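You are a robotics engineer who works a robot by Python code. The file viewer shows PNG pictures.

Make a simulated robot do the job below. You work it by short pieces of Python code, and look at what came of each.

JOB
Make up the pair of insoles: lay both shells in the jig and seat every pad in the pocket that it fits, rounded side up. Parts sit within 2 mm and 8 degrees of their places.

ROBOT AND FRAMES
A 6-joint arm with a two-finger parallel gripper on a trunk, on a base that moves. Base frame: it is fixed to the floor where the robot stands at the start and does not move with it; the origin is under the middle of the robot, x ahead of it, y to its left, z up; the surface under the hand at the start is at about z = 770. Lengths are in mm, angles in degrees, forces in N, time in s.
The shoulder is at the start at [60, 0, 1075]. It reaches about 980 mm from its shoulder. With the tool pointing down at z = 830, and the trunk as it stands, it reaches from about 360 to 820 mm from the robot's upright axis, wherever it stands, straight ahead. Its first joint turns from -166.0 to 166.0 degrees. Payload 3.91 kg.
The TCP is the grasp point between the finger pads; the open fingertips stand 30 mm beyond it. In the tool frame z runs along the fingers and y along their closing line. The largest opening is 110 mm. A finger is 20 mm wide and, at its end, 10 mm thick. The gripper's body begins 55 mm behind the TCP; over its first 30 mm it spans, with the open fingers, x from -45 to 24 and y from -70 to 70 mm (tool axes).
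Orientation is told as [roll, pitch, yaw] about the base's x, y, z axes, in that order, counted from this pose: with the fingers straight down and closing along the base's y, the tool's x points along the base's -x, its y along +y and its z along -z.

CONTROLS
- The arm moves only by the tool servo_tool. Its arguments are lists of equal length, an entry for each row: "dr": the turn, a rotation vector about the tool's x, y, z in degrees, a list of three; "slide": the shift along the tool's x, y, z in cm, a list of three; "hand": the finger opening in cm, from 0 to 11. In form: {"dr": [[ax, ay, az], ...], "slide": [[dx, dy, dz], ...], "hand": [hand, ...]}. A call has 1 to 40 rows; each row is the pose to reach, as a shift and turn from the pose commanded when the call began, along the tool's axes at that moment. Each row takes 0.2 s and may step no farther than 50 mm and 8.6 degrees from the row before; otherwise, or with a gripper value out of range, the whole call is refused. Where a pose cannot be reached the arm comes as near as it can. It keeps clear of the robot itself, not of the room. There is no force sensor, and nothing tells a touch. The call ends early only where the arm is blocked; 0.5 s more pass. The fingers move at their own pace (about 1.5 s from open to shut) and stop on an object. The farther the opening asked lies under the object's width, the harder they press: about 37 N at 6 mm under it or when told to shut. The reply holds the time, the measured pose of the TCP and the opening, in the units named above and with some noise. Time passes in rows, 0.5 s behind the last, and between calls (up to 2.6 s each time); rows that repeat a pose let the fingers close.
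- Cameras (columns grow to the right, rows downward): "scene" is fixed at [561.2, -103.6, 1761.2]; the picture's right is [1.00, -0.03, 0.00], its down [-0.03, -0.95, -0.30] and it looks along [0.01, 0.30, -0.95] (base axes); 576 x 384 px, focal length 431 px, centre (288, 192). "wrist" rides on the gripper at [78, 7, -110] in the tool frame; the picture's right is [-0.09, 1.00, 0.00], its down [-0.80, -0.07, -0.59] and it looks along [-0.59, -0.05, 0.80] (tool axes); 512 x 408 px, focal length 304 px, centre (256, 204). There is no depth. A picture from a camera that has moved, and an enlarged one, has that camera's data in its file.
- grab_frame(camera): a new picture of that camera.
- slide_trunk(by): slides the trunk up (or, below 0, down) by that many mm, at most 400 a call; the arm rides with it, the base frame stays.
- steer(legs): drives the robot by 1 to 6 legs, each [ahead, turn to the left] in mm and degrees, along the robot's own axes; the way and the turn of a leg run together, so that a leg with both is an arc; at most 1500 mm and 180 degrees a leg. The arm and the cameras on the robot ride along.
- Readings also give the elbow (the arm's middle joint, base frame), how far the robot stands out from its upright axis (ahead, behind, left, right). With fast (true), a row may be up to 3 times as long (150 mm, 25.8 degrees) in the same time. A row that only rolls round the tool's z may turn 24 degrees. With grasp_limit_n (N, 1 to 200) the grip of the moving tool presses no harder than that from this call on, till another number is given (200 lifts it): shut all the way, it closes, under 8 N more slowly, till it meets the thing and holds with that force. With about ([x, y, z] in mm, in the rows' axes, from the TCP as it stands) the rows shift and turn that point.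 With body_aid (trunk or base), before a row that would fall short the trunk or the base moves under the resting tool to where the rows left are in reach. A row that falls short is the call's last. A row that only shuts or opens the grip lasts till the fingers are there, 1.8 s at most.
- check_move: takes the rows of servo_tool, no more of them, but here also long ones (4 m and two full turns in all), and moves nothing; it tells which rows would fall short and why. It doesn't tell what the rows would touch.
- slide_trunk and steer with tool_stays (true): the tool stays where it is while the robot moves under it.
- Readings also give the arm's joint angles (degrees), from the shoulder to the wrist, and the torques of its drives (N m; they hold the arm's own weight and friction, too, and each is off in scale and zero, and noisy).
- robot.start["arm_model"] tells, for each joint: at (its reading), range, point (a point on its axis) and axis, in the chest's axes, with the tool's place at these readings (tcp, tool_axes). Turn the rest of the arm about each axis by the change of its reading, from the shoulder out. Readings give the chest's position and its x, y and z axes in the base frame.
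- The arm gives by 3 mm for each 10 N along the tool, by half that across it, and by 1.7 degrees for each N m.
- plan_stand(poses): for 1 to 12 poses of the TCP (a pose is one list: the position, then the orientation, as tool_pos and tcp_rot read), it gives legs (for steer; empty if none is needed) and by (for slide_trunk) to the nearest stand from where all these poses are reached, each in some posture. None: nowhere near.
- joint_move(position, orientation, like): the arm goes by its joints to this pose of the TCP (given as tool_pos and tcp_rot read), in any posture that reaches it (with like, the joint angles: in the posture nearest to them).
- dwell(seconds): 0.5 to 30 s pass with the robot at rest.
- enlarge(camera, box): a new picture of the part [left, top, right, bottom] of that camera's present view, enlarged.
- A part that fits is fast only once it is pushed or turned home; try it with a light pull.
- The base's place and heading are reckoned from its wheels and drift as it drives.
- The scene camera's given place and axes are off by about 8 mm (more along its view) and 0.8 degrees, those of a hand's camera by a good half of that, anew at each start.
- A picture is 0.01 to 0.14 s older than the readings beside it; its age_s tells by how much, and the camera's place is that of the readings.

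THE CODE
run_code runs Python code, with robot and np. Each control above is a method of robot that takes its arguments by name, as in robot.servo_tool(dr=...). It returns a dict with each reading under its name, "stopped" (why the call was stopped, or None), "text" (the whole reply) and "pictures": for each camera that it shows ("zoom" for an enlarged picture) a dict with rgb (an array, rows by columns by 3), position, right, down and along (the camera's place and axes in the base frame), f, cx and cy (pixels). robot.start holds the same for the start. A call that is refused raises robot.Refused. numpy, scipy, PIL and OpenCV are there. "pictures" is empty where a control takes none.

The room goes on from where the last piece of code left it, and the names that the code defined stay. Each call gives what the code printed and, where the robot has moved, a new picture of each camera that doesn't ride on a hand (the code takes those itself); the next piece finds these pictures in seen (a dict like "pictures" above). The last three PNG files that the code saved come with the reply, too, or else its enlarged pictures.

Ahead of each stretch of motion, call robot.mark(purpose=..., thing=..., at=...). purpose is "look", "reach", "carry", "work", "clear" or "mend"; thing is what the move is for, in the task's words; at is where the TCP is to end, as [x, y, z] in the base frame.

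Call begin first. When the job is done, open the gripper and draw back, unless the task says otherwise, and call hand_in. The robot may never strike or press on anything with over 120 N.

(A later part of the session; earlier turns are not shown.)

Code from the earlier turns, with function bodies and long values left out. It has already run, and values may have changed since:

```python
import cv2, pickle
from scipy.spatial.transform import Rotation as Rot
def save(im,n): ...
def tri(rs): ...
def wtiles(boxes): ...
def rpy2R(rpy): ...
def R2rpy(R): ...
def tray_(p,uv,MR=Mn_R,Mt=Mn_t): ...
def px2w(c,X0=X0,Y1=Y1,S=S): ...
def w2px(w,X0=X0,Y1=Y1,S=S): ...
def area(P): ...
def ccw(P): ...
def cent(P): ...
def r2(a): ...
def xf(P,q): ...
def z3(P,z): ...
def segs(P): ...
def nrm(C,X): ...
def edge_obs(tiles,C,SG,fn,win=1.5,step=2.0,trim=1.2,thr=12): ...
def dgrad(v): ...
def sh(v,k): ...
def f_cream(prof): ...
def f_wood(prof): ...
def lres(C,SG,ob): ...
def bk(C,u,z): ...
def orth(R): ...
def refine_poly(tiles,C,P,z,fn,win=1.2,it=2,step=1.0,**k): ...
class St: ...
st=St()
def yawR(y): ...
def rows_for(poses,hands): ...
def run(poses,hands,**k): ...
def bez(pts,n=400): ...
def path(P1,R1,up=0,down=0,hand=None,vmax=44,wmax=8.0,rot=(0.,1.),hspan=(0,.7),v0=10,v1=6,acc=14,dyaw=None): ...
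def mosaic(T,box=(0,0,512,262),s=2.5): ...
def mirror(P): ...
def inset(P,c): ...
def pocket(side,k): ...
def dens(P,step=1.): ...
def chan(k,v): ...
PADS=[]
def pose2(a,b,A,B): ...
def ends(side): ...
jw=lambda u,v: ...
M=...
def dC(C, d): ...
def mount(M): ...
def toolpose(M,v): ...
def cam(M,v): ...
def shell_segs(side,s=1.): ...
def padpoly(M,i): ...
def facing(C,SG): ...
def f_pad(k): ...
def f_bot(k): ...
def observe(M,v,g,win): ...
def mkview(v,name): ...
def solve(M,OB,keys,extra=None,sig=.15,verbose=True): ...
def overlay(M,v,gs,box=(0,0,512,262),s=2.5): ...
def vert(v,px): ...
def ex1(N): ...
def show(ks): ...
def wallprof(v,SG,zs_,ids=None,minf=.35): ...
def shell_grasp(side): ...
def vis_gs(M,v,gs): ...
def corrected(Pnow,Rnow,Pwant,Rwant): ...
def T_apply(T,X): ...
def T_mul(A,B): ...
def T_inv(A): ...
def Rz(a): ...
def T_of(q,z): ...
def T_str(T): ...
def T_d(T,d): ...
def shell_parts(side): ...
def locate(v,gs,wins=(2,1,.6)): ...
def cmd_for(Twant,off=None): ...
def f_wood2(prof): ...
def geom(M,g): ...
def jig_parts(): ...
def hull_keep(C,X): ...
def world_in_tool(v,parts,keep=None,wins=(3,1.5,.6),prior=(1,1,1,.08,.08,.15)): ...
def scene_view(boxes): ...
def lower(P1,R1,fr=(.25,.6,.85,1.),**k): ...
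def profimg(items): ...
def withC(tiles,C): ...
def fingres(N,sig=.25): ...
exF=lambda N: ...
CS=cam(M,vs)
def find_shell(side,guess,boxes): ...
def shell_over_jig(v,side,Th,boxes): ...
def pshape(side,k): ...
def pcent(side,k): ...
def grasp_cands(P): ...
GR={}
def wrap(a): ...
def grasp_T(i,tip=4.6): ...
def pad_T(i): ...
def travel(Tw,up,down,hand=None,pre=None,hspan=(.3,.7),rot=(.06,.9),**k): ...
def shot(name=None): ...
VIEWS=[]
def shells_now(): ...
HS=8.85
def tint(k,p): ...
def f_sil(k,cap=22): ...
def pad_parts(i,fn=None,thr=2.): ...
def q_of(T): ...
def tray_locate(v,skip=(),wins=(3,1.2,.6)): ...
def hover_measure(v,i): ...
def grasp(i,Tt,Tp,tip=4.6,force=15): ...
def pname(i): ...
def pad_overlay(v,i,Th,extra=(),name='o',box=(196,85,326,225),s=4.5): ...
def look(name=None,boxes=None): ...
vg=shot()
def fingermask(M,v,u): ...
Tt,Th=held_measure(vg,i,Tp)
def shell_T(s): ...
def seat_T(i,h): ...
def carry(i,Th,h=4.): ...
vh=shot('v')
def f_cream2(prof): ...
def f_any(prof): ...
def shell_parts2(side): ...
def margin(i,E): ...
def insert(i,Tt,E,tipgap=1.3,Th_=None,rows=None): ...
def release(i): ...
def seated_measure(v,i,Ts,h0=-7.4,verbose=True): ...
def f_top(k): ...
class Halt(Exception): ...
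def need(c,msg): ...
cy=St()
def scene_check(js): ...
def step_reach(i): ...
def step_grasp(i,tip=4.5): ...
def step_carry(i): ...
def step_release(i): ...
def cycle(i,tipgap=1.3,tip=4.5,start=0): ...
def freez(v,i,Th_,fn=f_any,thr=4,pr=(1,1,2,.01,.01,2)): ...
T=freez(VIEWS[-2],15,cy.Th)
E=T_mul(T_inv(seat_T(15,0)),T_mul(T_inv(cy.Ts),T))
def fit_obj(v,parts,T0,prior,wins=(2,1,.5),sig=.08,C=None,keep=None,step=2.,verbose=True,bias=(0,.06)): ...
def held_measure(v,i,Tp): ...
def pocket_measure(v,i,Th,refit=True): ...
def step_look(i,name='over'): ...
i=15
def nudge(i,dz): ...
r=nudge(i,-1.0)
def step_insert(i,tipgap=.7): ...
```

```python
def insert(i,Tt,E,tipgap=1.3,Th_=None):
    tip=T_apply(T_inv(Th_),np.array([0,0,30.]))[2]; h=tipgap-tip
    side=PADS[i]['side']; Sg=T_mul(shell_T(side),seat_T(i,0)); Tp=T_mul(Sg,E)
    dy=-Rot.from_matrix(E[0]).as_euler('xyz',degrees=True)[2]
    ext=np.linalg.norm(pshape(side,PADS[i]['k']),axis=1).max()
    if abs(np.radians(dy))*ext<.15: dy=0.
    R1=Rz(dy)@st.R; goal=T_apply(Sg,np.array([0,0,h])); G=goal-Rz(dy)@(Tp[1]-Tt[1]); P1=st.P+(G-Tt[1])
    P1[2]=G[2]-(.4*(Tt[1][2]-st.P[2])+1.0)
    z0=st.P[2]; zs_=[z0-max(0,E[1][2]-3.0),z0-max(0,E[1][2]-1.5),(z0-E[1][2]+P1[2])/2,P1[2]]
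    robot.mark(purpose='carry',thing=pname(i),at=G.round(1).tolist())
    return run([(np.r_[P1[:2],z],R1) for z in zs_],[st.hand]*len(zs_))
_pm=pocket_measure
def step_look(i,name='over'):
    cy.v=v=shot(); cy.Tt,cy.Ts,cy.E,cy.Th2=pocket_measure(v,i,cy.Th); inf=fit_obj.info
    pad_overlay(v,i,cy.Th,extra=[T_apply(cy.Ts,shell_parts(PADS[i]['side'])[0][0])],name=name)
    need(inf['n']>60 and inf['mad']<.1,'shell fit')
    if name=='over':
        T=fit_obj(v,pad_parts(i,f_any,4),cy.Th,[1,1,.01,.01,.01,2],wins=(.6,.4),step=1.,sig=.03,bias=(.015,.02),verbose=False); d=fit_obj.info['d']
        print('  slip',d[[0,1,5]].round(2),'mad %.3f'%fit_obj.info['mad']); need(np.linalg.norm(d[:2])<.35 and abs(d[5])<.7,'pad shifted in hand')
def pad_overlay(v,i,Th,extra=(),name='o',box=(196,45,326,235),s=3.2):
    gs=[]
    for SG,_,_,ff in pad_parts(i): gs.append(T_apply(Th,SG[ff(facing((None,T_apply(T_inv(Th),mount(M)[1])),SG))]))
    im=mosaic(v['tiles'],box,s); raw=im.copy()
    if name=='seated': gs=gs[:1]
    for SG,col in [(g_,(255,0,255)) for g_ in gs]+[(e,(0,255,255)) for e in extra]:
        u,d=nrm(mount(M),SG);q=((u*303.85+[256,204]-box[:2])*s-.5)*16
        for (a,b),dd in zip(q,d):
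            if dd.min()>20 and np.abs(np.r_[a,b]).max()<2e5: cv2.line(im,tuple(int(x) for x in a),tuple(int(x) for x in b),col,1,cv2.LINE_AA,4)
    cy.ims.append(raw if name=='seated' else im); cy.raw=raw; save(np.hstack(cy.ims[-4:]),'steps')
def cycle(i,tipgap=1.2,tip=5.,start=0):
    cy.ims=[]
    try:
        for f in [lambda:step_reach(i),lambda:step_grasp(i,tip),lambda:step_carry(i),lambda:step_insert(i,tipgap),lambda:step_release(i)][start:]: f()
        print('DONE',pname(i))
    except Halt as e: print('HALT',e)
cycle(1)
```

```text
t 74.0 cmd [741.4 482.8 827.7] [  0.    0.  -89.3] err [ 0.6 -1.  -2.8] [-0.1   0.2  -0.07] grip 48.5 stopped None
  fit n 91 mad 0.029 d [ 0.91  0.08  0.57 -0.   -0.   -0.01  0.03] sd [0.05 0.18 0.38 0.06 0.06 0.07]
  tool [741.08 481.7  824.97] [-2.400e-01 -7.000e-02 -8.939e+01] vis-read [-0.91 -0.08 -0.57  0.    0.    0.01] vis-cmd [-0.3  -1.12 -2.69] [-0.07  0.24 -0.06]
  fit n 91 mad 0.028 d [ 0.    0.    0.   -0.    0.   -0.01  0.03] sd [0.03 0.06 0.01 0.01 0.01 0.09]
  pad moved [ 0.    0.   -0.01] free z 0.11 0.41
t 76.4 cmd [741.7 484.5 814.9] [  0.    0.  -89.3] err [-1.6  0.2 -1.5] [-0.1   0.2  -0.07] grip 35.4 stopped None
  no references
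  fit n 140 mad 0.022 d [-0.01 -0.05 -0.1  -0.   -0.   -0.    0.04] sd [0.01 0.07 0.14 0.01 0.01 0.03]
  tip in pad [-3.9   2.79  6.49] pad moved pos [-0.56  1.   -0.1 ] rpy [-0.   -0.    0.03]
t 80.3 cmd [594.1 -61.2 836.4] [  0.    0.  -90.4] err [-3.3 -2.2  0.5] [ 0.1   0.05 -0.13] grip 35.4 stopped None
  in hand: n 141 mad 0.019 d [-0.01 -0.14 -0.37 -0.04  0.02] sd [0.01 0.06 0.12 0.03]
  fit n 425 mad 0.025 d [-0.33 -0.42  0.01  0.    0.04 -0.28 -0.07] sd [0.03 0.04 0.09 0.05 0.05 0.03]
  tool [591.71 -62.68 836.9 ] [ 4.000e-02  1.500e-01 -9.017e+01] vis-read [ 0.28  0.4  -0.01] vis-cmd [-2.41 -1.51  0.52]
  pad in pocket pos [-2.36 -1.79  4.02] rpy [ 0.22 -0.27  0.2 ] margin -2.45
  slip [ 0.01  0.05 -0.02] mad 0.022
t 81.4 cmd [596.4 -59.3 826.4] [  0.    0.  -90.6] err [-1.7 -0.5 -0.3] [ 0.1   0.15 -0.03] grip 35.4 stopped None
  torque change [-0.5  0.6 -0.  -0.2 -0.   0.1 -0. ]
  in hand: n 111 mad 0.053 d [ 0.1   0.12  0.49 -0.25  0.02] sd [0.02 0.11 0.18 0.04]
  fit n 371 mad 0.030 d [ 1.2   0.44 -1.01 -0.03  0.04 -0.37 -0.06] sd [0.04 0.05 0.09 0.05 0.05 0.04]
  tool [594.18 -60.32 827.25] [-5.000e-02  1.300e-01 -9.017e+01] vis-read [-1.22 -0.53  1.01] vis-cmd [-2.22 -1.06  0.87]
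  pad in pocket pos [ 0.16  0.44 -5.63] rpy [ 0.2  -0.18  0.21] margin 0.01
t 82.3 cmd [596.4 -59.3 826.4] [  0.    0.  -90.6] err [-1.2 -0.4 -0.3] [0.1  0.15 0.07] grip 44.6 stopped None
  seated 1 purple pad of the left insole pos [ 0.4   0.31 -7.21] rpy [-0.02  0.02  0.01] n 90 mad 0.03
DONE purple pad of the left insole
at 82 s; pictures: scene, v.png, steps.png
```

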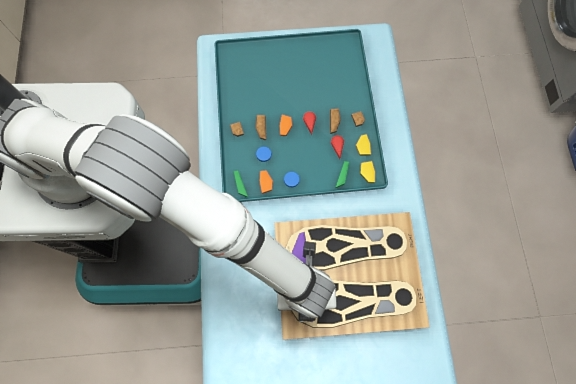

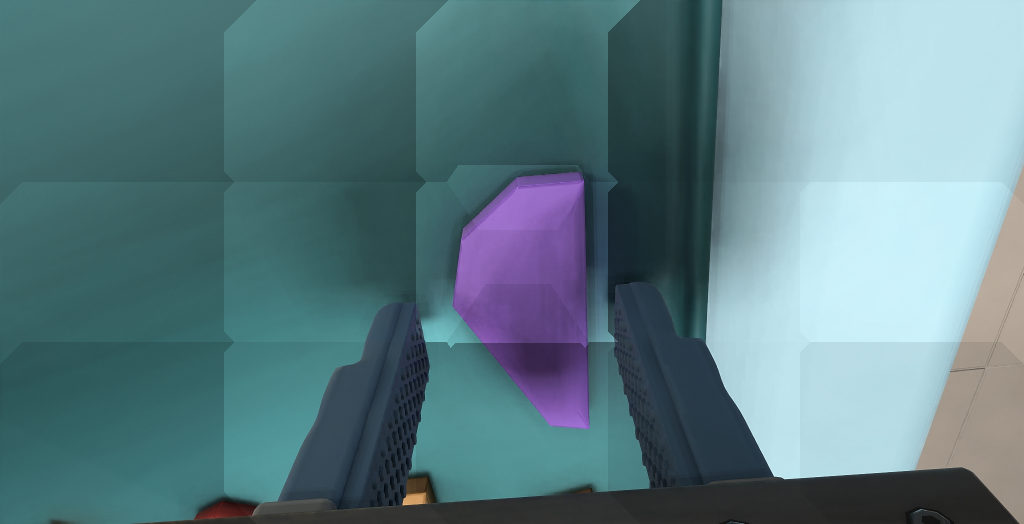

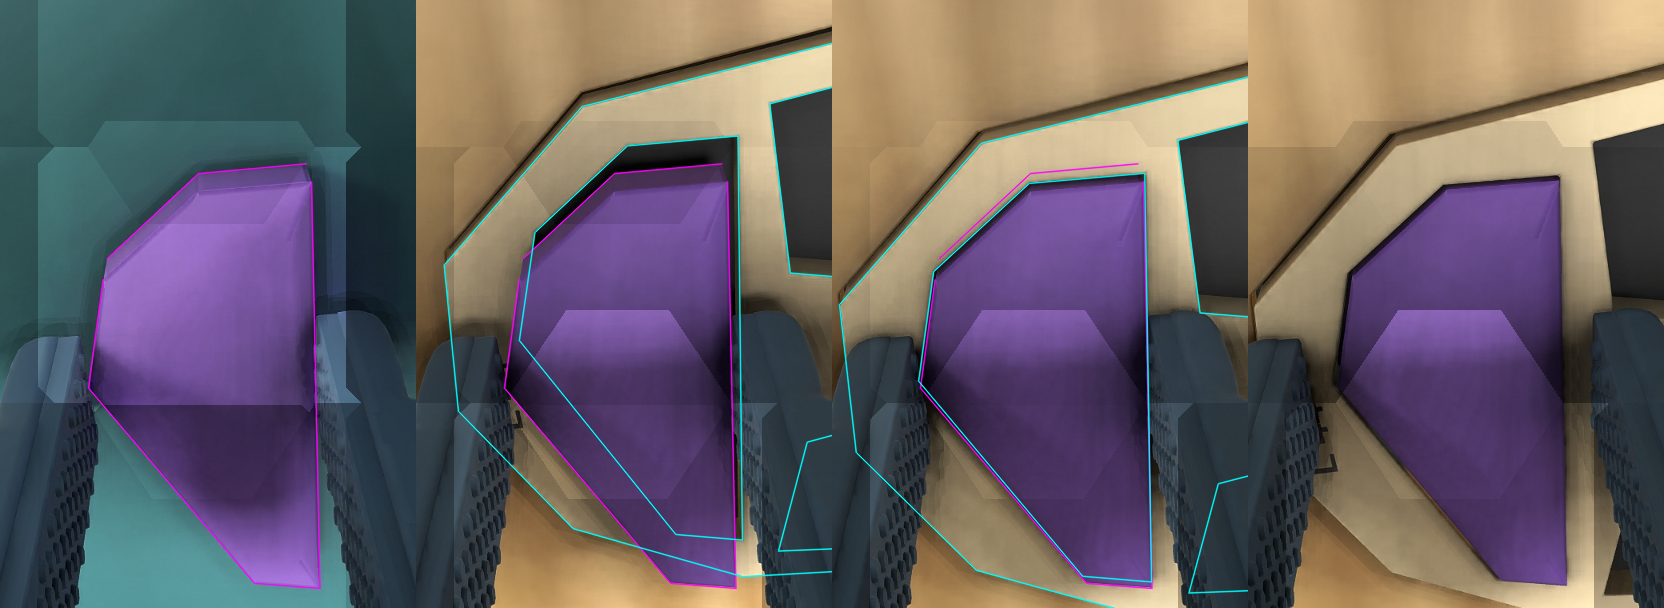

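```python
def shells_now():
    sv=scene_view([[x,y,x+96,y+64] for y in (210,270) for x in (270,345)])
    for s in 'RL':
        T2=fit_obj(sv,shell_parts2(s),shell_T(s),[3,3,.01,.01,.01,3],C=CS,verbose=False,wins=(1.5,.7))
        if fit_obj.info['n']>200: M['in'+s]=q_of(T2)
        print('  shell',s,'off centre',(M['in'+s]-M['j'+s]).round(2),fit_obj.info['n'],end=';')
    print(); return sv
def last_off(dz):
    o=cy.Tt[1]-cy.Pc; return (np.eye(3),o*[.8,.8,.7]+[0,0,dz])
cy.Pc=st.P.copy()
def step_reach(i):
    p=PADS[i]; Tw=T_mul(pad_T(i),grasp_T(i,tip=21+(3 if p['k'] in('red','arch') else 0)))
    robot.mark(purpose='reach',thing=pname(i),at=(Tw[1]-[0,0,16]).round(1).tolist())
    st.off=last_off(-1.)
    po,hs=travel(Tw,42,42,hand=GR[p['side'],p['k']]['w']+12,hspan=(.25,.7)); r=run(po,hs); need(r['stopped'] is None,'stopped')
    shells_now(); step_find(i)
def step_find(i):
    cy.v=v=shot('v'); cy.Tt,cy.Tp,inf=hover_measure(v,i); cy.Pc=st.P.copy()
    need(inf['n']>25 and inf['mad']<.13 and np.linalg.norm(cy.Tp[1]-pad_T(i)[1])<2,'pad not where expected')
    M['p%d'%i]=q_of(cy.Tp)
def grasp(i,Tt,Tp,tip=4.6,force=15):
    Tw=T_mul(Tp,grasp_T(i,tip)); P1=st.P+Tw[1]-Tt[1]; dy=wrap(R2rpy(Tw[0])[2]-R2rpy(Tt[0])[2]); R1=Rz(dy)@st.R if abs(dy)>.5 else st.R
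    P1[2]=Tw[1][2]-(.65*(Tt[1][2]-st.P[2])+.2)
    p=PADS[i]; w=GR[p['side'],p['k']]['w']; z0=st.P[2]
    robot.mark(purpose='reach',thing=pname(i),at=Tw[1].round(1).tolist())
    po=[(np.r_[P1[:2],z0+(P1[2]-z0)*f],R1) for f in (.3,.75,1,1)]
    return run(po,[st.hand]*3+[max(0,w-12)],grasp_limit_n=force)
def step_carry(i):
    cy.Pc=st.P.copy(); st.off=last_off(-.1)
    r=carry(i,cy.Th,4.3); need(r['stopped'] is None,'stopped'); step_look(i)
    need(cy.E[1][2]>1.8 and np.linalg.norm(cy.E[1][:2])<3.5,'hover offset')
def step_insert(i,tipgap=.7):
    tq=st.last['joint torques']; r=insert(i,cy.Tt,cy.E,tipgap,cy.Th); print('  torque change',(np.array(r['joint torques'])-tq).round(1)); step_look(i,'in'); cy.Pc=st.P.copy()
    need(cy.E[1][2]<-1.5 and margin(i,cy.E)>-.3,'not in')
cycle(11,tip=4.9)
```

```text
t 88.5 cmd [760.2 316.3 828.6] [  0.    0.  104.8] err [-1.  -1.9  0.5] [-0.03  0.1  -0.2 ] grip 46.4 stopped None
  shell R off centre [-0.13  0.59 -0.16] 860;  shell L off centre [ 0.4   0.33 -0.31] 825;
  fit n 166 mad 0.049 d [ 0.35 -0.53 -1.29  0.   -0.02  0.09  0.09] sd [0.06 0.07 0.13 0.05 0.06 0.03]
  tool [759.33 315.38 830.48] [1.500e-01 4.000e-02 1.045e+02] vis-read [-0.35  0.53  1.29 -0.    0.02 -0.09] vis-cmd [-0.82 -0.93  1.92] [-0.08  0.14 -0.31]
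  fit n 71 mad 0.032 d [ 0.03 -0.01  0.   -0.   -0.   -0.08  0.08] sd [0.05 0.04 0.01 0.01 0.01 0.16]
  pad moved [ 0.01  0.03 -0.08] free z 0.57 0.5
t 90.8 cmd [759.2 316.4 810.6] [  0.    0.  104.8] err [-0.7 -1.6 -0. ] [-0.15  0.17 -0.1 ] grip 33.4 stopped None
  fit n 82 mad 0.029 d [ 0.73 -0.16 -0.72 -0.01 -0.01  0.04  0.07] sd [0.09 0.08 0.16 0.05 0.06 0.06]
  tool [758.28 315.39 811.19] [1.9000e-01 6.0000e-02 1.0473e+02] vis-read [-0.73  0.16  0.72  0.01  0.01 -0.04] vis-cmd [-0.93 -1.05  0.56] [-0.1   0.17 -0.07]
  fit n 100 mad 0.025 d [-0.16 -0.03  0.33 -0.    0.   -0.02  0.05] sd [0.09 0.02 0.17 0.01 0.01 0.05]
  tip in pad [4.14 1.83 3.68] pad moved pos [-0.34  0.24  0.33] rpy [-0.   0.   0.1]
t 94.4 cmd [645.9  32.4 834.1] [ 0.   0.  13.5] err [-1.1 -0.1  0.7] [-0.26  0.24  0.11] grip 33.4 stopped None
  in hand: n 100 mad 0.020 d [ 0.01  0.01 -0.16  0.02  0.01] sd [0.07 0.02 0.15 0.05]
  fit n 199 mad 0.033 d [-0.08 -0.63  0.43  0.   -0.02  0.09 -0.07] sd [0.05 0.03 0.09 0.06 0.06 0.04]
  tool [645.08  33.31 835.3 ] [-0.18  0.34 13.46] vis-read [ 0.07  0.63 -0.43] vis-cmd [-0.82  0.88  1.21]
  pad in pocket pos [-0.17  1.58  5.24] rpy [-0.42  0.21 -0.03] margin -1.08
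  slip [-0.07 -0.    0.02] mad 0.019
t 95.6 cmd [646.1  30.9 826.1] [ 0.   0.  13.5] err [0.3 0.3 0.8] [-0.24  0.15  0.21] grip 33.4 stopped None
  torque change [-0.9 -0.8 -0.1  0.  -0.   0.   0.1]
  in hand: n 101 mad 0.028 d [-0.13  0.01 -0.02  0.05  0.01] sd [0.07 0.02 0.14 0.05]
  fit n 184 mad 0.041 d [ 0.97 -0.64 -0.7   0.01 -0.    0.41 -0.07] sd [0.06 0.03 0.09 0.06 0.06 0.04]
  tool [645.37  31.47 827.53] [-0.19  0.27 13.25] vis-read [-0.98  0.57  0.7 ] vis-cmd [-0.77  0.62  1.45]
  pad in pocket pos [ 0.07 -0.25 -2.53] rpy [-0.41  0.14 -0.24] margin 0.14
t 96.4 cmd [646.1  30.9 826.1] [ 0.   0.  13.5] err [0.6 0.5 0.5] [-0.24  0.15  0.21] grip 42.4 stopped None
  seated 11 yellow pad of the right insole pos [ 0.1  -0.08 -6.8 ] rpy [ 0.    0.06 -0.77] n 70 mad 0.03
DONE yellow pad of the right insole
at 96 s; pictures: scene, v.png, steps.png
```

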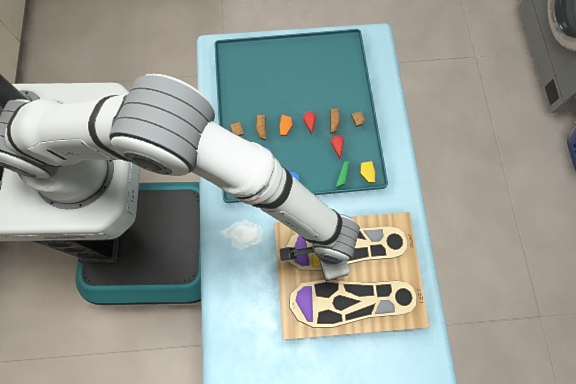

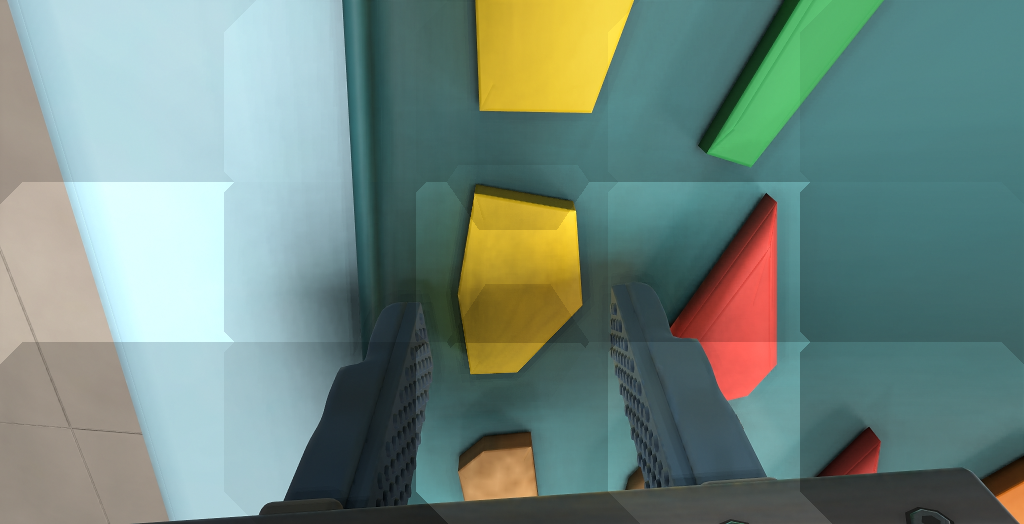

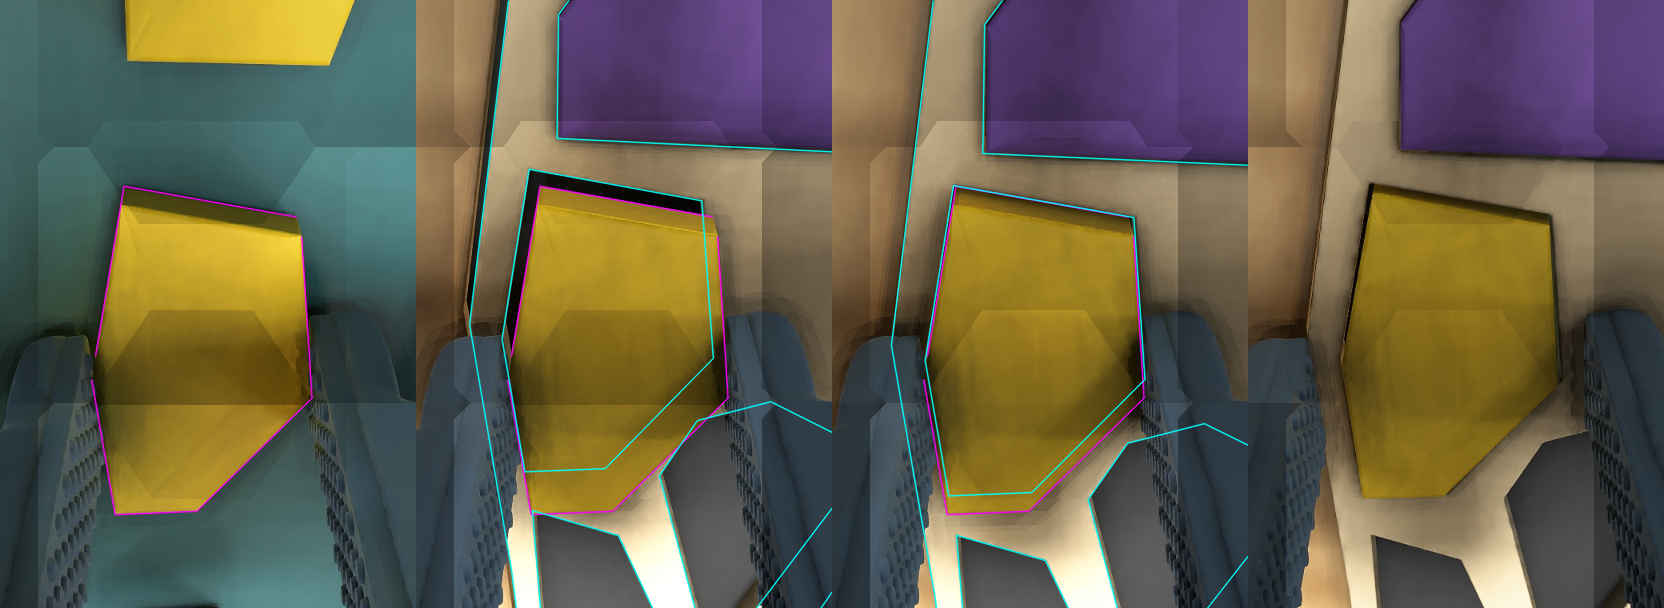

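```python
cycle(17,tip=5.1)
```

```text
t 100.3 cmd [764.1 238.1 828.2] [  0.    0.  -97.2] err [-0.5 -0.5  0.8] [-0.09  0.11  0.09] grip 46.5 stopped None
  shell R off centre [-0.   -0.34  0.08] 826;  shell L off centre [ 0.4   0.33 -0.31] 825;
  fit n 130 mad 0.038 d [ 0.89  1.03 -0.34  0.01 -0.03  0.15  0.08] sd [0.05 0.08 0.15 0.06 0.05 0.04]
  tool [763.02 236.55 829.28] [ -0.16  -0.12 -97.23] vis-read [-0.9  -1.03  0.34 -0.01  0.03 -0.15] vis-cmd [-1.07 -1.5   1.13] [-0.1   0.17 -0.04]
  fit n 71 mad 0.024 d [-0.    0.02  0.    0.   -0.    0.13  0.07] sd [0.05 0.04 0.01 0.01 0.01 0.15]
  pad moved [0.02 0.   0.13] free z 0.55 0.5
t 102.3 cmd [764.6 240.  811.3] [  0.    0.  -97.2] err [-0.7 -0.1 -0.5] [-0.09  0.11  0.09] grip 33.6 stopped None
  fit n 45 mad 0.031 d [ 0.66  0.08  0.31  0.   -0.    0.02  0.04] sd [0.34 0.28 0.72 0.06 0.06 0.09]
  tool [763.38 239.75 811.24] [-1.400e-01 -8.000e-02 -9.704e+01] vis-read [-0.67 -0.08 -0.31 -0.    0.   -0.02] vis-cmd [-1.19 -0.3  -0.1 ] [-0.06  0.14  0.15]
  fit n 96 mad 0.014 d [ 0.19 -0.06 -0.41  0.    0.   -0.03  0.03] sd [0.08 0.03 0.17 0.01 0.01 0.07]
  tip in pad [ 3.04 -1.61  4.48] pad moved pos [-0.27 -0.38 -0.41] rpy [0.   0.   0.25]
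t 105.8 cmd [649.1 -37.4 835.3] [ 0.   0.  -8.8] err [-1.4  0.5  0.4] [-0.36  0.26 -0.04] grip 33.3 stopped None
  in hand: n 93 mad 0.015 d [ 0.18 -0.02 -0.31 -0.02  0.01] sd [0.07 0.03 0.15 0.07]
  fit n 215 mad 0.043 d [ 0.   -0.85  0.23 -0.04  0.    0.03 -0.07] sd [0.04 0.03 0.1  0.06 0.06 0.04]
  tool [648.37 -35.95 835.92] [-0.33  0.12 -8.85] vis-read [-0.04  0.82 -0.23] vis-cmd [-0.71  1.4   0.58]
  pad in pocket pos [0.21 1.46 5.05] rpy [-0.15  0.23 -0.08] margin -0.96
  slip [0.03 0.03 0.01] mad 0.019
t 106.9 cmd [648.9 -38.8 826.4] [ 0.   0.  -8.8] err [-0.  -0.7 -0.8] [-0.36  0.26 -0.04] grip 33.5 stopped None
  torque change [-0.   0.2 -0.1  0.   0.1 -0.1  0. ]
  in hand: n 97 mad 0.027 d [ 0.23 -0.01 -0.36  0.04  0.02] sd [0.07 0.03 0.15 0.06]
  fit n 195 mad 0.047 d [ 0.43 -1.22 -1.23 -0.03  0.03  0.33 -0.07] sd [0.05 0.03 0.09 0.06 0.06 0.05]
  tool [648.31 -37.49 827.19] [-0.31  0.12 -9.17] vis-read [-0.5   1.16  1.24] vis-cmd [-0.62  1.33  0.84]
  pad in pocket pos [ 0.09 -0.05 -3.67] rpy [-0.13  0.23 -0.41] margin 0.27
t 107.7 cmd [648.9 -38.8 826.4] [ 0.   0.  -8.8] err [ 0.2 -0.7 -0.7] [-0.27  0.24 -0.04] grip 42.3 stopped None
  seated 17 yellow pad of the left insole pos [-0.08  0.15 -7.08] rpy [-0.02  0.08  0.  ] n 58 mad 0.03
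DONE yellow pad of the left insole
at 108 s; pictures: scene, v.png, steps.png
```

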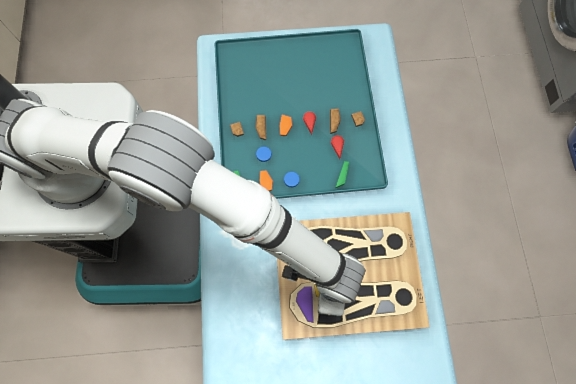

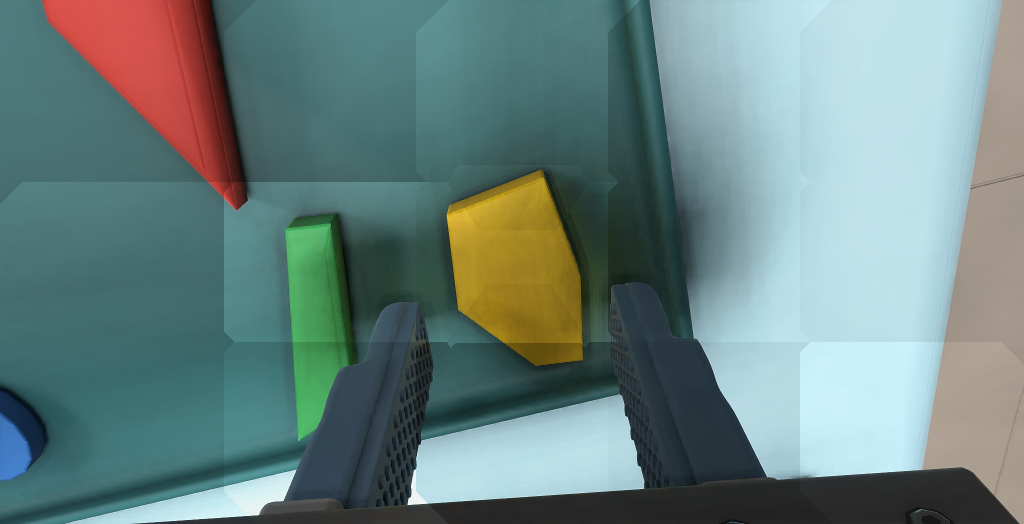

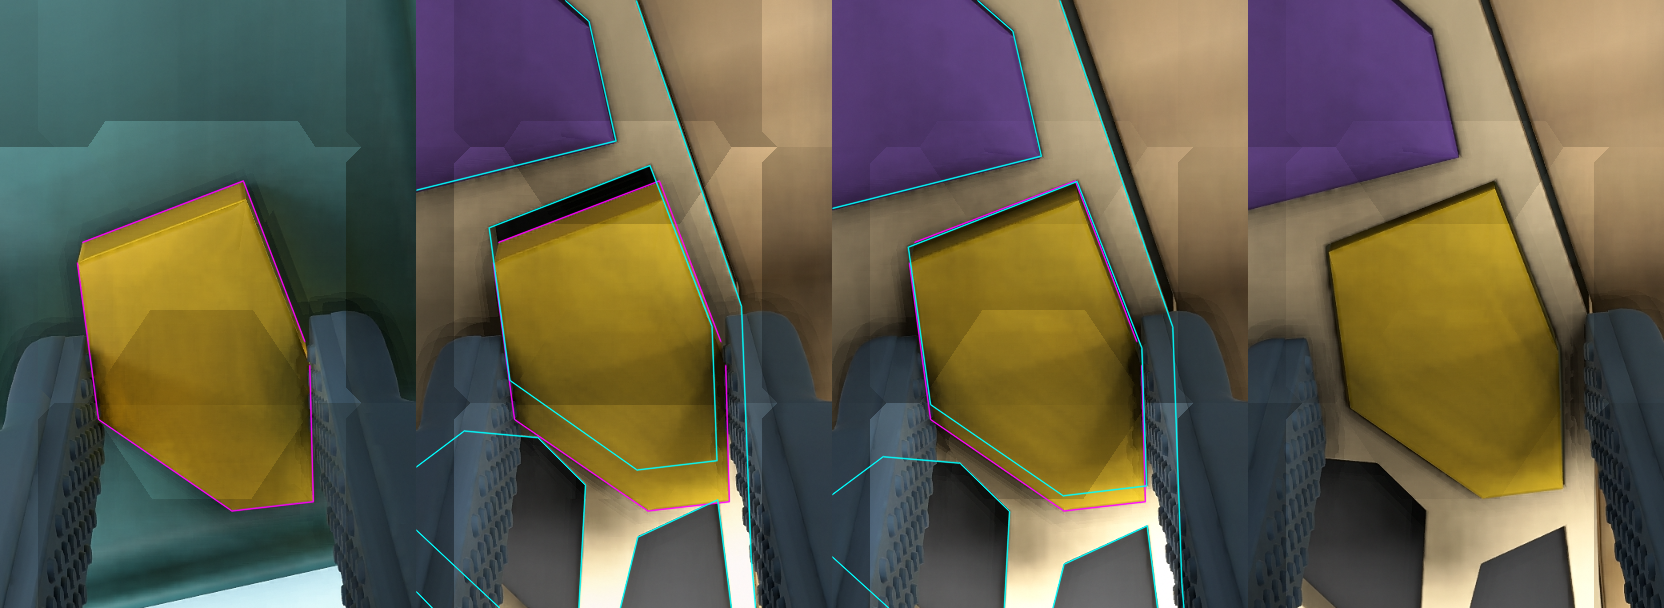

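```python
def insert(i,Tt,E,tipgap=1.3,Th_=None):
    tip=T_apply(T_inv(Th_),np.array([0,0,30.]))[2]; h=tipgap-tip
    side=PADS[i]['side']; Sg=T_mul(shell_T(side),seat_T(i,0)); Tp=T_mul(Sg,E)
    dy=-Rot.from_matrix(E[0]).as_euler('xyz',degrees=True)[2]
    ext=np.linalg.norm(pshape(side,PADS[i]['k']),axis=1).max()
    if abs(np.radians(dy))*ext<.15: dy=0.
    R1=Rz(dy)@st.R; goal=T_apply(Sg,np.array([0,0,h])); G=goal-Rz(dy)@(Tp[1]-Tt[1]); P1=st.P+(G-Tt[1])
    P1[2]=G[2]-(.4*(Tt[1][2]-st.P[2])+.9)
    z0=st.P[2]; e=E[1][2]; hs_=(3.3,2.2,1.1) if np.linalg.norm(E[1][:2])>.7 else (2.8,1.2)
    zs_=[z0-max(0,e-a) for a in hs_]+[(z0-e+.8+P1[2])/2,P1[2]]
    robot.mark(purpose='carry',thing=pname(i),at=G.round(1).tolist())
    return run([(np.r_[P1[:2],z],R1) for z in zs_],[st.hand]*len(zs_))
def step_carry(i):
    cy.Pc=st.P.copy(); o=cy.Tt[1]-cy.Pc; st.off=(np.eye(3),o*[.7,.5,.6]+[0,.7,.3])
    r=carry(i,cy.Th,4.3); need(r['stopped'] is None,'stopped'); step_look(i)
    need(cy.E[1][2]>1.8 and np.linalg.norm(cy.E[1][:2])<3.5,'hover offset')
cycle(13,tip=5.1)
```

```text
t 111.5 cmd [517.  223.  828.6] [ 0.  0. 99.] err [-2.3 -1.2 -0.6] [ 0.13 -0.18  0.16] grip 42.7 stopped None
  shell R off centre [ 0.01 -0.32  0.08] 826;  shell L off centre [ 0.9  -0.22 -0.08] 777;
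  fit n 172 mad 0.061 d [ 0.05  0.39 -0.68 -0.03 -0.02  0.02  0.11] sd [0.06 0.07 0.08 0.05 0.05 0.04]
  tool [515.33 221.59 829.02] [-0.17 -0.1  99.17] vis-read [-0.05 -0.39  0.68  0.03  0.02 -0.02] vis-cmd [-1.65 -1.46  0.43] [ 0.13 -0.15  0.13]
  fit n 57 mad 0.044 d [ 0.01 -0.    0.    0.   -0.    0.15  0.1 ] sd [0.06 0.05 0.01 0.01 0.01 0.18]
  pad moved [0.   0.01 0.15] free z 0.83 0.53
t 113.7 cmd [518.1 225.6 811.8] [ 0.  0. 99.] err [-0.5 -1.5  0.7] [ 0.21 -0.07  0.16] grip 29.7 stopped None
  fit n 114 mad 0.067 d [ 0.86  0.4   0.52 -0.   -0.02  0.04  0.09] sd [0.07 0.07 0.08 0.06 0.05 0.05]
  tool [516.48 223.76 812.31] [-0.14 -0.19 99.15] vis-read [-0.86 -0.39 -0.52  0.    0.02 -0.04] vis-cmd [-1.65 -1.82  0.52] [ 0.21 -0.11  0.11]
  fit n 91 mad 0.031 d [-0.21  0.01  0.44  0.    0.   -0.02  0.05] sd [0.1  0.02 0.19 0.01 0.01 0.06]
  tip in pad [ 0.05 -1.48  4.7 ] pad moved pos [-0.17 -0.18  0.44] rpy [0.   0.   0.12]
t 117.1 cmd [640.2  87.1 834.8] [0.  0.  7.9] err [ 0.1 -1.4 -1.1] [-0.11  0.08  0.27] grip 29.6 stopped None
  in hand: n 110 mad 0.035 d [ 0.06  0.13 -0.42 -0.24  0.03] sd [0.08 0.01 0.15 0.04]
  fit n 192 mad 0.029 d [ 0.55 -0.58 -1.32 -0.02 -0.01  0.05 -0.07] sd [0.04 0.03 0.11 0.07 0.06 0.04]
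  tool [639.53  86.41 835.04] [-0.09  0.12  8.12] vis-read [-0.57  0.54  1.32] vis-cmd [-0.71 -0.71  0.26]
  pad in pocket pos [ 0.34 -0.59  3.94] rpy [0.02 0.32 0.19] margin -0.19
  slip [-0.15  0.12 -0.25] mad 0.035
t 118.2 cmd [639.9  87.7 826.6] [0.  0.  7.9] err [ 0.7 -0.4 -1.3] [-0.23  0.17  0.37] grip 29.6 stopped None
  torque change [ 0.5  0.2  0.   0.3  0.   0.  -0. ]
  in hand: n 110 mad 0.041 d [ 0.24  0.13 -0.6  -0.21  0.03] sd [0.08 0.01 0.16 0.05]
  fit n 178 mad 0.040 d [ 0.7   0.05 -1.67 -0.04  0.    0.04 -0.06] sd [0.05 0.03 0.1  0.06 0.06 0.05]
  tool [639.46  87.27 827.51] [-0.1   0.17  8.25] vis-read [-0.7  -0.11  1.67] vis-cmd [-0.41 -0.42  0.92]
  pad in pocket pos [ 0.28  0.27 -3.59] rpy [0.   0.37 0.32] margin 0.05
t 119.0 cmd [639.9  87.7 826.6] [0.  0.  7.9] err [ 0.8 -0.4 -1.6] [-0.11  0.09  0.07] grip 38.3 stopped None
  seated 13 orange pad of the right insole pos [ 0.06  0.26 -6.61] rpy [-0.07  0.18 -0.49] n 59 mad 0.03
DONE orange pad of the right insole
at 119 s; pictures: scene, v.png, steps.png
```

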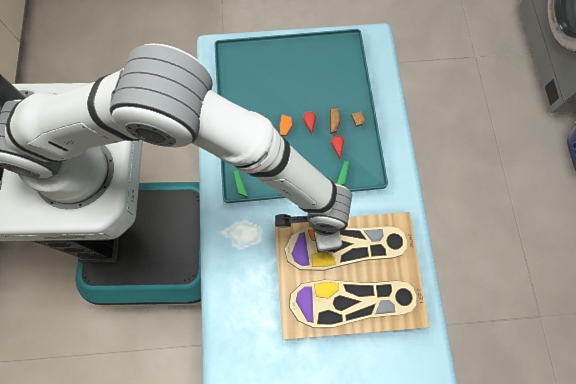

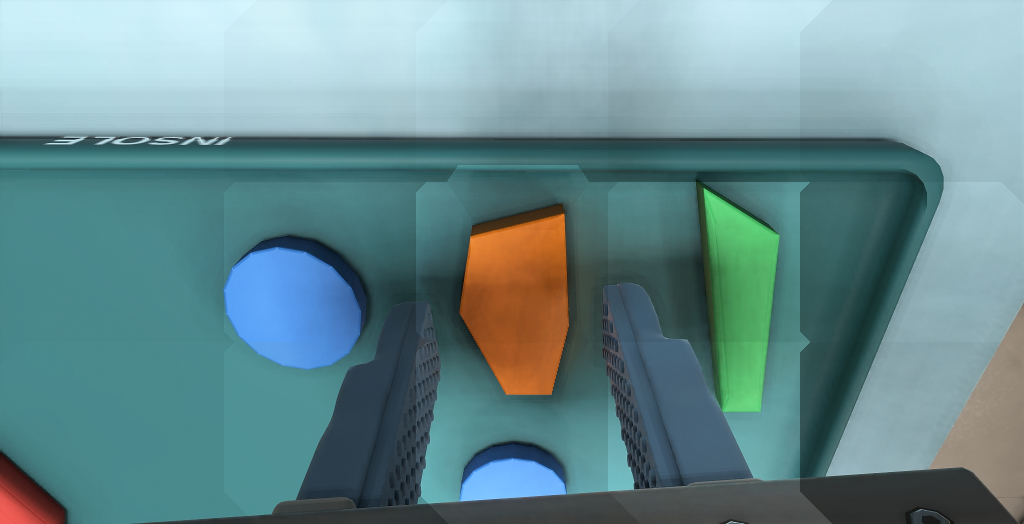

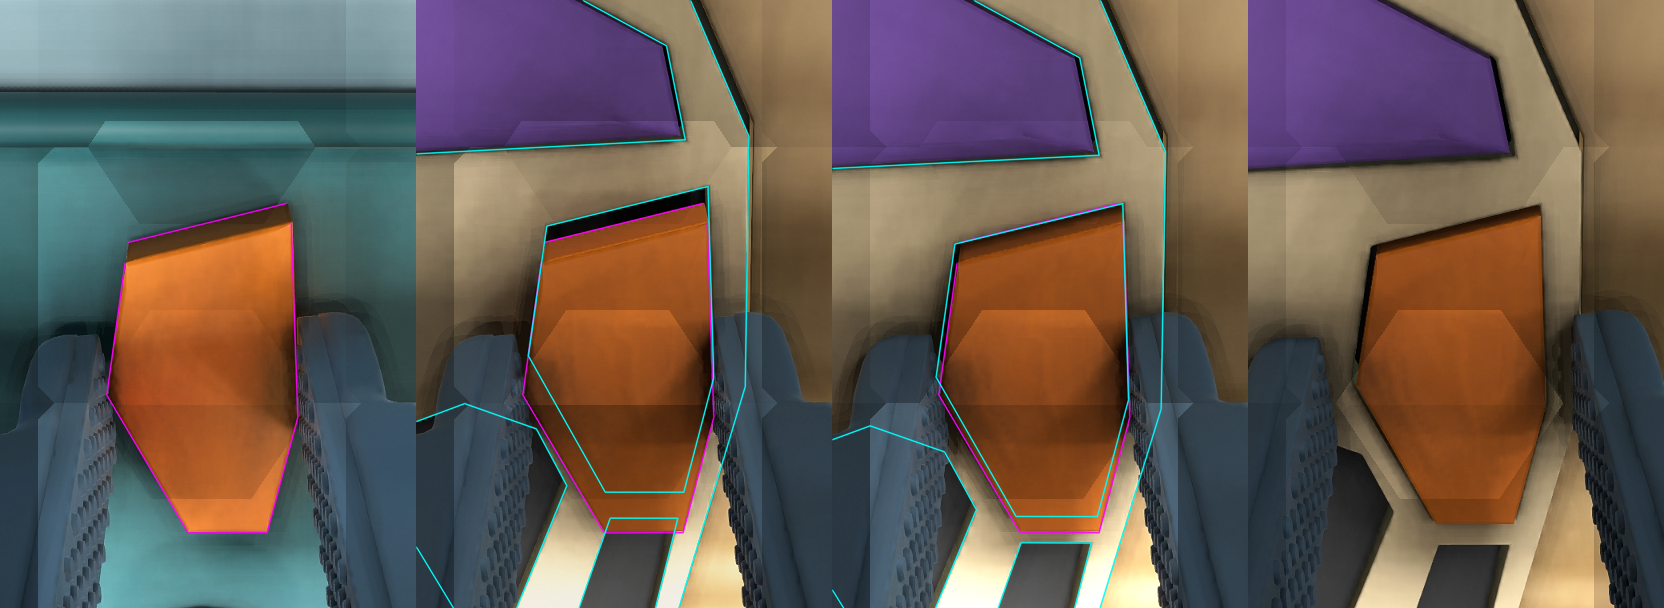

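```python
cycle(4,tip=5.1)
```

```text
t 123.0 cmd [569.  374.4 828.5] [   0.     0.  -101.4] err [-0.1 -0.5 -1.1] [-0.18  0.14  0.02] grip 42.6 stopped None
  shell R off centre [0.04 0.09 0.02] 791;  shell L off centre [ 0.9  -0.22 -0.08] 777;
  fit n 129 mad 0.029 d [ 1.27  0.5  -0.68  0.02  0.01  0.09  0.13] sd [0.05 0.1  0.13 0.05 0.04 0.04]
  tool [567.4  374.1  829.01] [  -0.11   -0.24 -101.45] vis-read [-1.27 -0.5   0.68 -0.02 -0.01 -0.09] vis-cmd [-1.6  -0.26  0.48] [-0.22  0.16 -0.02]
  fit n 69 mad 0.042 d [ 0.   -0.    0.    0.    0.   -0.04  0.11] sd [0.06 0.04 0.01 0.01 0.01 0.15]
  pad moved [-0.   -0.   -0.04] free z 0.88 0.53
t 125.1 cmd [570.3 374.3 811.8] [   0.     0.  -101.4] err [-0.2 -1.  -0.7] [-0.18  0.14  0.02] grip 29.0 stopped None
  fit n 45 mad 0.093 d [ 1.32  1.22 -0.08  0.    0.01 -0.01  0.09] sd [0.48 0.33 0.48 0.06 0.06 0.09]
  tool [568.11 373.08 811.51] [-9.0000e-02 -1.6000e-01 -1.0135e+02] vis-read [-1.32 -1.22  0.08 -0.   -0.01  0.01] vis-cmd [-2.16 -1.19 -0.24] [-0.14  0.12  0.07]
  fit n 106 mad 0.034 d [ 0.04 -0.   -0.05  0.    0.   -0.02  0.06] sd [0.09 0.02 0.19 0.01 0.01 0.04]
  tip in pad [1.31 1.31 4.39] pad moved pos [-0.1  -0.21 -0.05] rpy [0.   0.   0.46]
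t 129.2 cmd [651.5 -95.5 834.9] [ 0.   0.  -2.9] err [-0.  -2.5 -0.5] [-0.19  0.11  0.03] grip 29.0 stopped None
  in hand: n 105 mad 0.034 d [ 0.29 -0.06 -0.55 -0.08  0.02] sd [0.08 0.02 0.15 0.04]
  fit n 193 mad 0.032 d [ 0.95 -0.48 -0.59  0.02 -0.04  0.09 -0.07] sd [0.05 0.03 0.1  0.06 0.06 0.03]
  tool [650.9  -96.98 835.47] [-0.27  0.19 -3.05] vis-read [-0.95  0.45  0.59] vis-cmd [-0.64 -1.47  0.53]
  pad in pocket pos [ 0.67 -1.76  4.69] rpy [-0.14  0.36 -0.13] margin -1.40
  slip [ 0.05 -0.03 -0.13] mad 0.035
t 130.4 cmd [650.8 -93.8 826.5] [ 0.   0.  -2.9] err [-1.  -1.9 -0.3] [-0.19  0.11  0.03] grip 29.0 stopped None
  torque change [ 0.1  0.3  0.5 -0.2  0.  -0.   0. ]
  in hand: n 105 mad 0.035 d [ 0.43 -0.09 -0.73 -0.04  0.02] sd [0.08 0.02 0.15 0.05]
  fit n 172 mad 0.029 d [-0.    0.16 -0.54  0.01 -0.03  0.05 -0.06] sd [0.06 0.03 0.09 0.06 0.06 0.04]
  tool [650.2  -94.88 827.61] [-0.32  0.16 -3.04] vis-read [ 0.03 -0.15  0.54] vis-cmd [-0.59 -1.1   1.13]
  pad in pocket pos [ 0.08  0.34 -3.17] rpy [-0.2   0.34 -0.11] margin 0.15
t 131.4 cmd [650.8 -93.8 826.5] [ 0.   0.  -2.9] err [-0.8 -2.2 -0.7] [ 0.22  0.29 -0.07] grip 38.2 stopped None
  seated 4 orange pad of the left insole pos [ 0.08  0.43 -6.39] rpy [-0.    0.08 -0.1 ] n 59 mad 0.03
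DONE orange pad of the left insole
at 131 s; pictures: scene, v.png, steps.png
```

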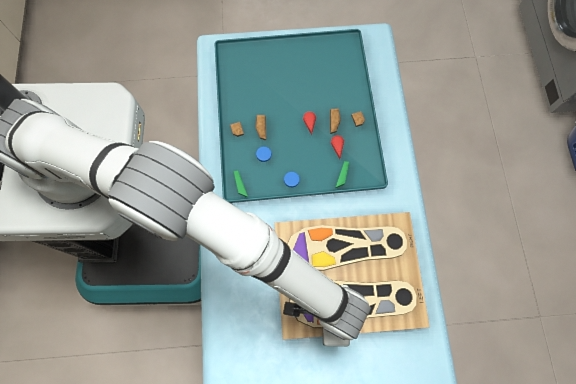

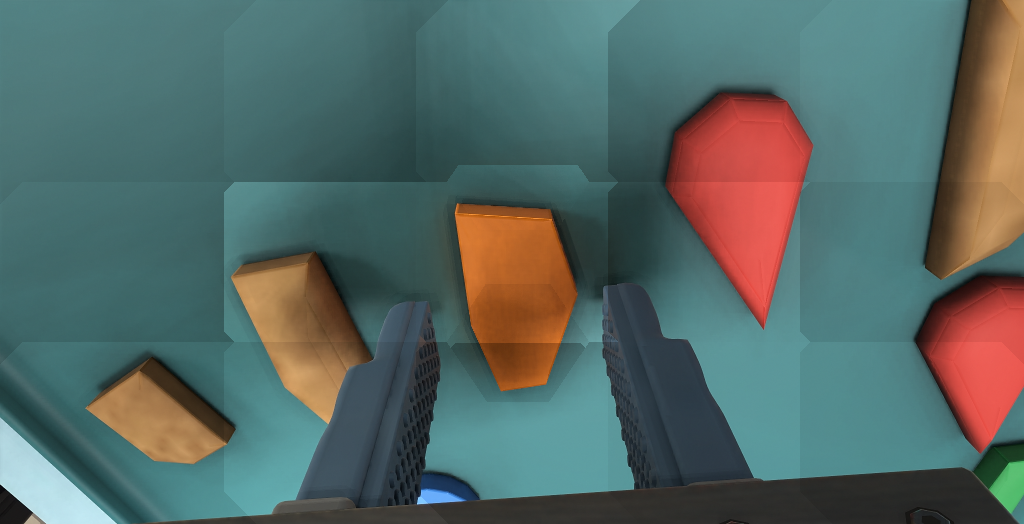

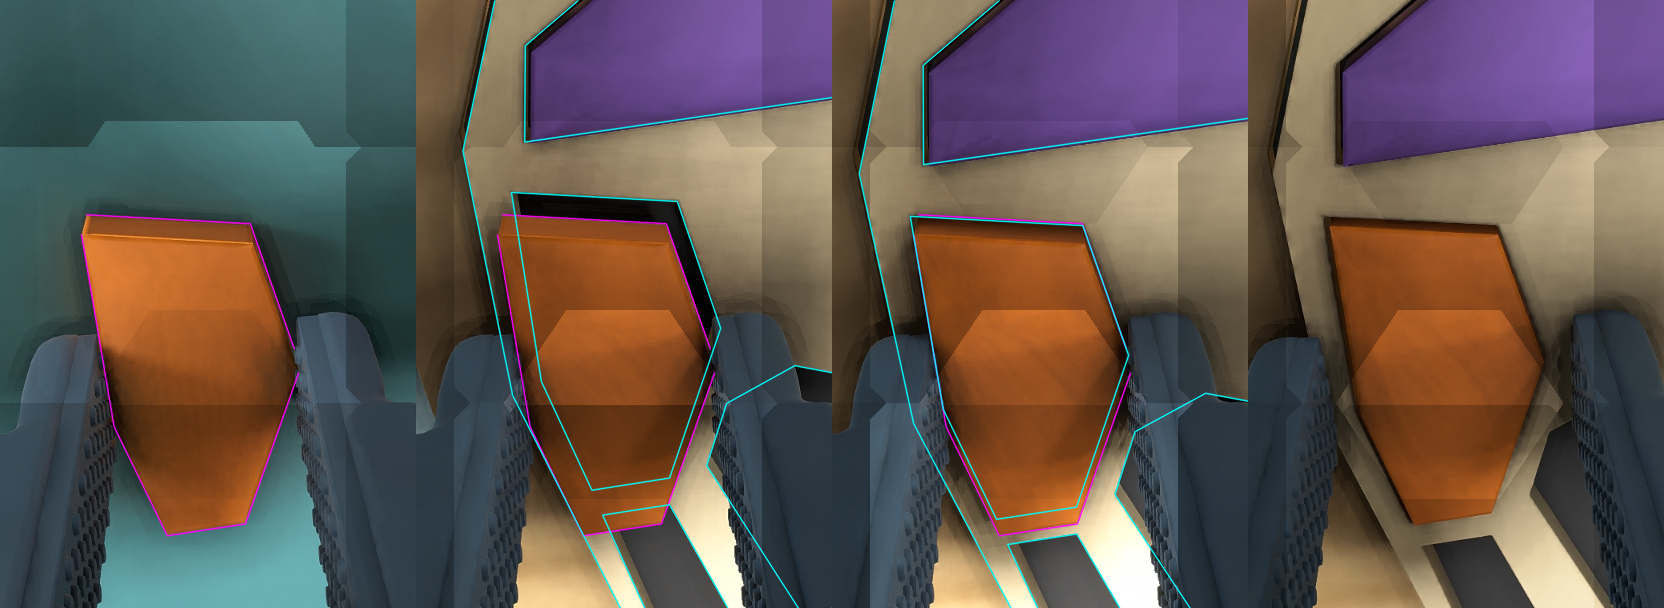

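```python
c=[c for c in grasp_cands(pshape('L','cork')) if c['e']==2][0]
GR['L','cork']=c; GR['R','cork']=dict(c,pos=c['pos']*[1,-1],ang=180-c['ang'])
for i in (7,2): print(R2rpy(T_mul(pad_T(i),grasp_T(i))[0]))
cycle(7,tip=5.1)
```

```text
[ 0.          0.         16.28168022]
[ 0.          0.         15.42046363]
t 134.9 cmd [753.8 387.  828.4] [ 0.   0.  16.3] err [ 0.3 -2.  -0.2] [0.   0.   0.02] grip 46.2 stopped None
  shell R off centre [0.04 0.09 0.02] 791;  shell L off centre [ 0.95  0.01 -0.03] 716;
  fit n 64 mad 0.031 d [ 0.43 -0.32 -0.33  0.   -0.    0.03  0.06] sd [0.1  0.07 0.16 0.06 0.06 0.05]
  tool [753.66 386.04 828.25] [-2.000e-02 -1.000e-02  1.631e+01] vis-read [-0.43  0.32  0.33 -0.    0.   -0.03] vis-cmd [-0.17 -0.94 -0.13] [-0.01 -0.02  0.03]
  fit n 53 mad 0.032 d [ 0.01 -0.01  0.    0.   -0.   -0.12  0.06] sd [0.05 0.05 0.01 0.01 0.01 0.26]
  pad moved [-0.01 -0.01 -0.12] free z 0.77 0.66
t 137.1 cmd [753.5 387.  812.2] [ 0.   0.  16.3] err [-0.7 -1.2 -0.3] [0.   0.   0.02] grip 32.8 stopped None
  no references
  fit n 65 mad 0.012 d [ 0.    0.12 -0.23 -0.   -0.    0.    0.03] sd [0.05 0.15 0.27 0.01 0.01 0.09]
  tip in pad [0.76 0.11 4.37] pad moved pos [-0.72  0.12 -0.23] rpy [-0.   -0.    0.19]
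t 140.3 cmd [768.4  46.3 835.3] [ 0.   0.  93.1] err [ 0.1 -3.  -1.5] [-0.01  0.2  -0.08] grip 32.8 stopped None
  in hand: n 65 mad 0.012 d [-0.06  0.12 -0.13 -0.01  0.01] sd [0.06 0.13 0.24 0.1 ]
  fit n 319 mad 0.038 d [ 1.52 -1.46 -1.26  0.04 -0.05  0.02 -0.05] sd [0.05 0.04 0.07 0.05 0.05 0.03]
  tool [767.08  45.29 835.51] [2.7e-01 6.0e-02 9.3e+01] vis-read [-1.56  1.42  1.26] vis-cmd [-1.34 -1.04  0.24]
  pad in pocket pos [-1.55 -1.56  4.75] rpy [-0.04  0.22 -0.07] margin -1.07
  slip [-0.07  0.05 -0.01] mad 0.010
t 141.6 cmd [769.9  48.  826.6] [ 0.   0.  93.1] err [ 0.7 -1.3  0.1] [-0.01  0.2  -0.08] grip 32.8 stopped None
  torque change [ 0.3  0.1  0.2  0.4 -0.   0.   0. ]
  in hand: n 65 mad 0.022 d [ 0.17  1.66 -2.38  0.38 -0.02] sd [0.06 0.13 0.24 0.09]
  fit n 283 mad 0.042 d [ 1.67  0.84 -0.73  0.07  0.    0.21 -0.05] sd [0.05 0.04 0.07 0.06 0.05 0.04]
  tool [768.9   46.63 827.5 ] [1.800e-01 5.000e-02 9.279e+01] vis-read [-1.63 -0.89  0.73] vis-cmd [-1.   -1.33  0.9 ]
  pad in pocket pos [ 0.38 -0.29 -3.27] rpy [-0.02  0.14 -0.29] margin 0.11
t 142.4 cmd [769.9  48.  826.6] [ 0.   0.  93.1] err [-0.1  0.7 -1.1] [-0.01  0.2  -0.08] grip 42.2 stopped None
  seated 7 small brown pad of the right insole pos [ 0.15 -0.02 -6.36] rpy [-0.05  0.04  0.46] n 52 mad 0.05
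DONE small brown pad of the right insole
at 142 s; pictures: scene, v.png, steps.png
```

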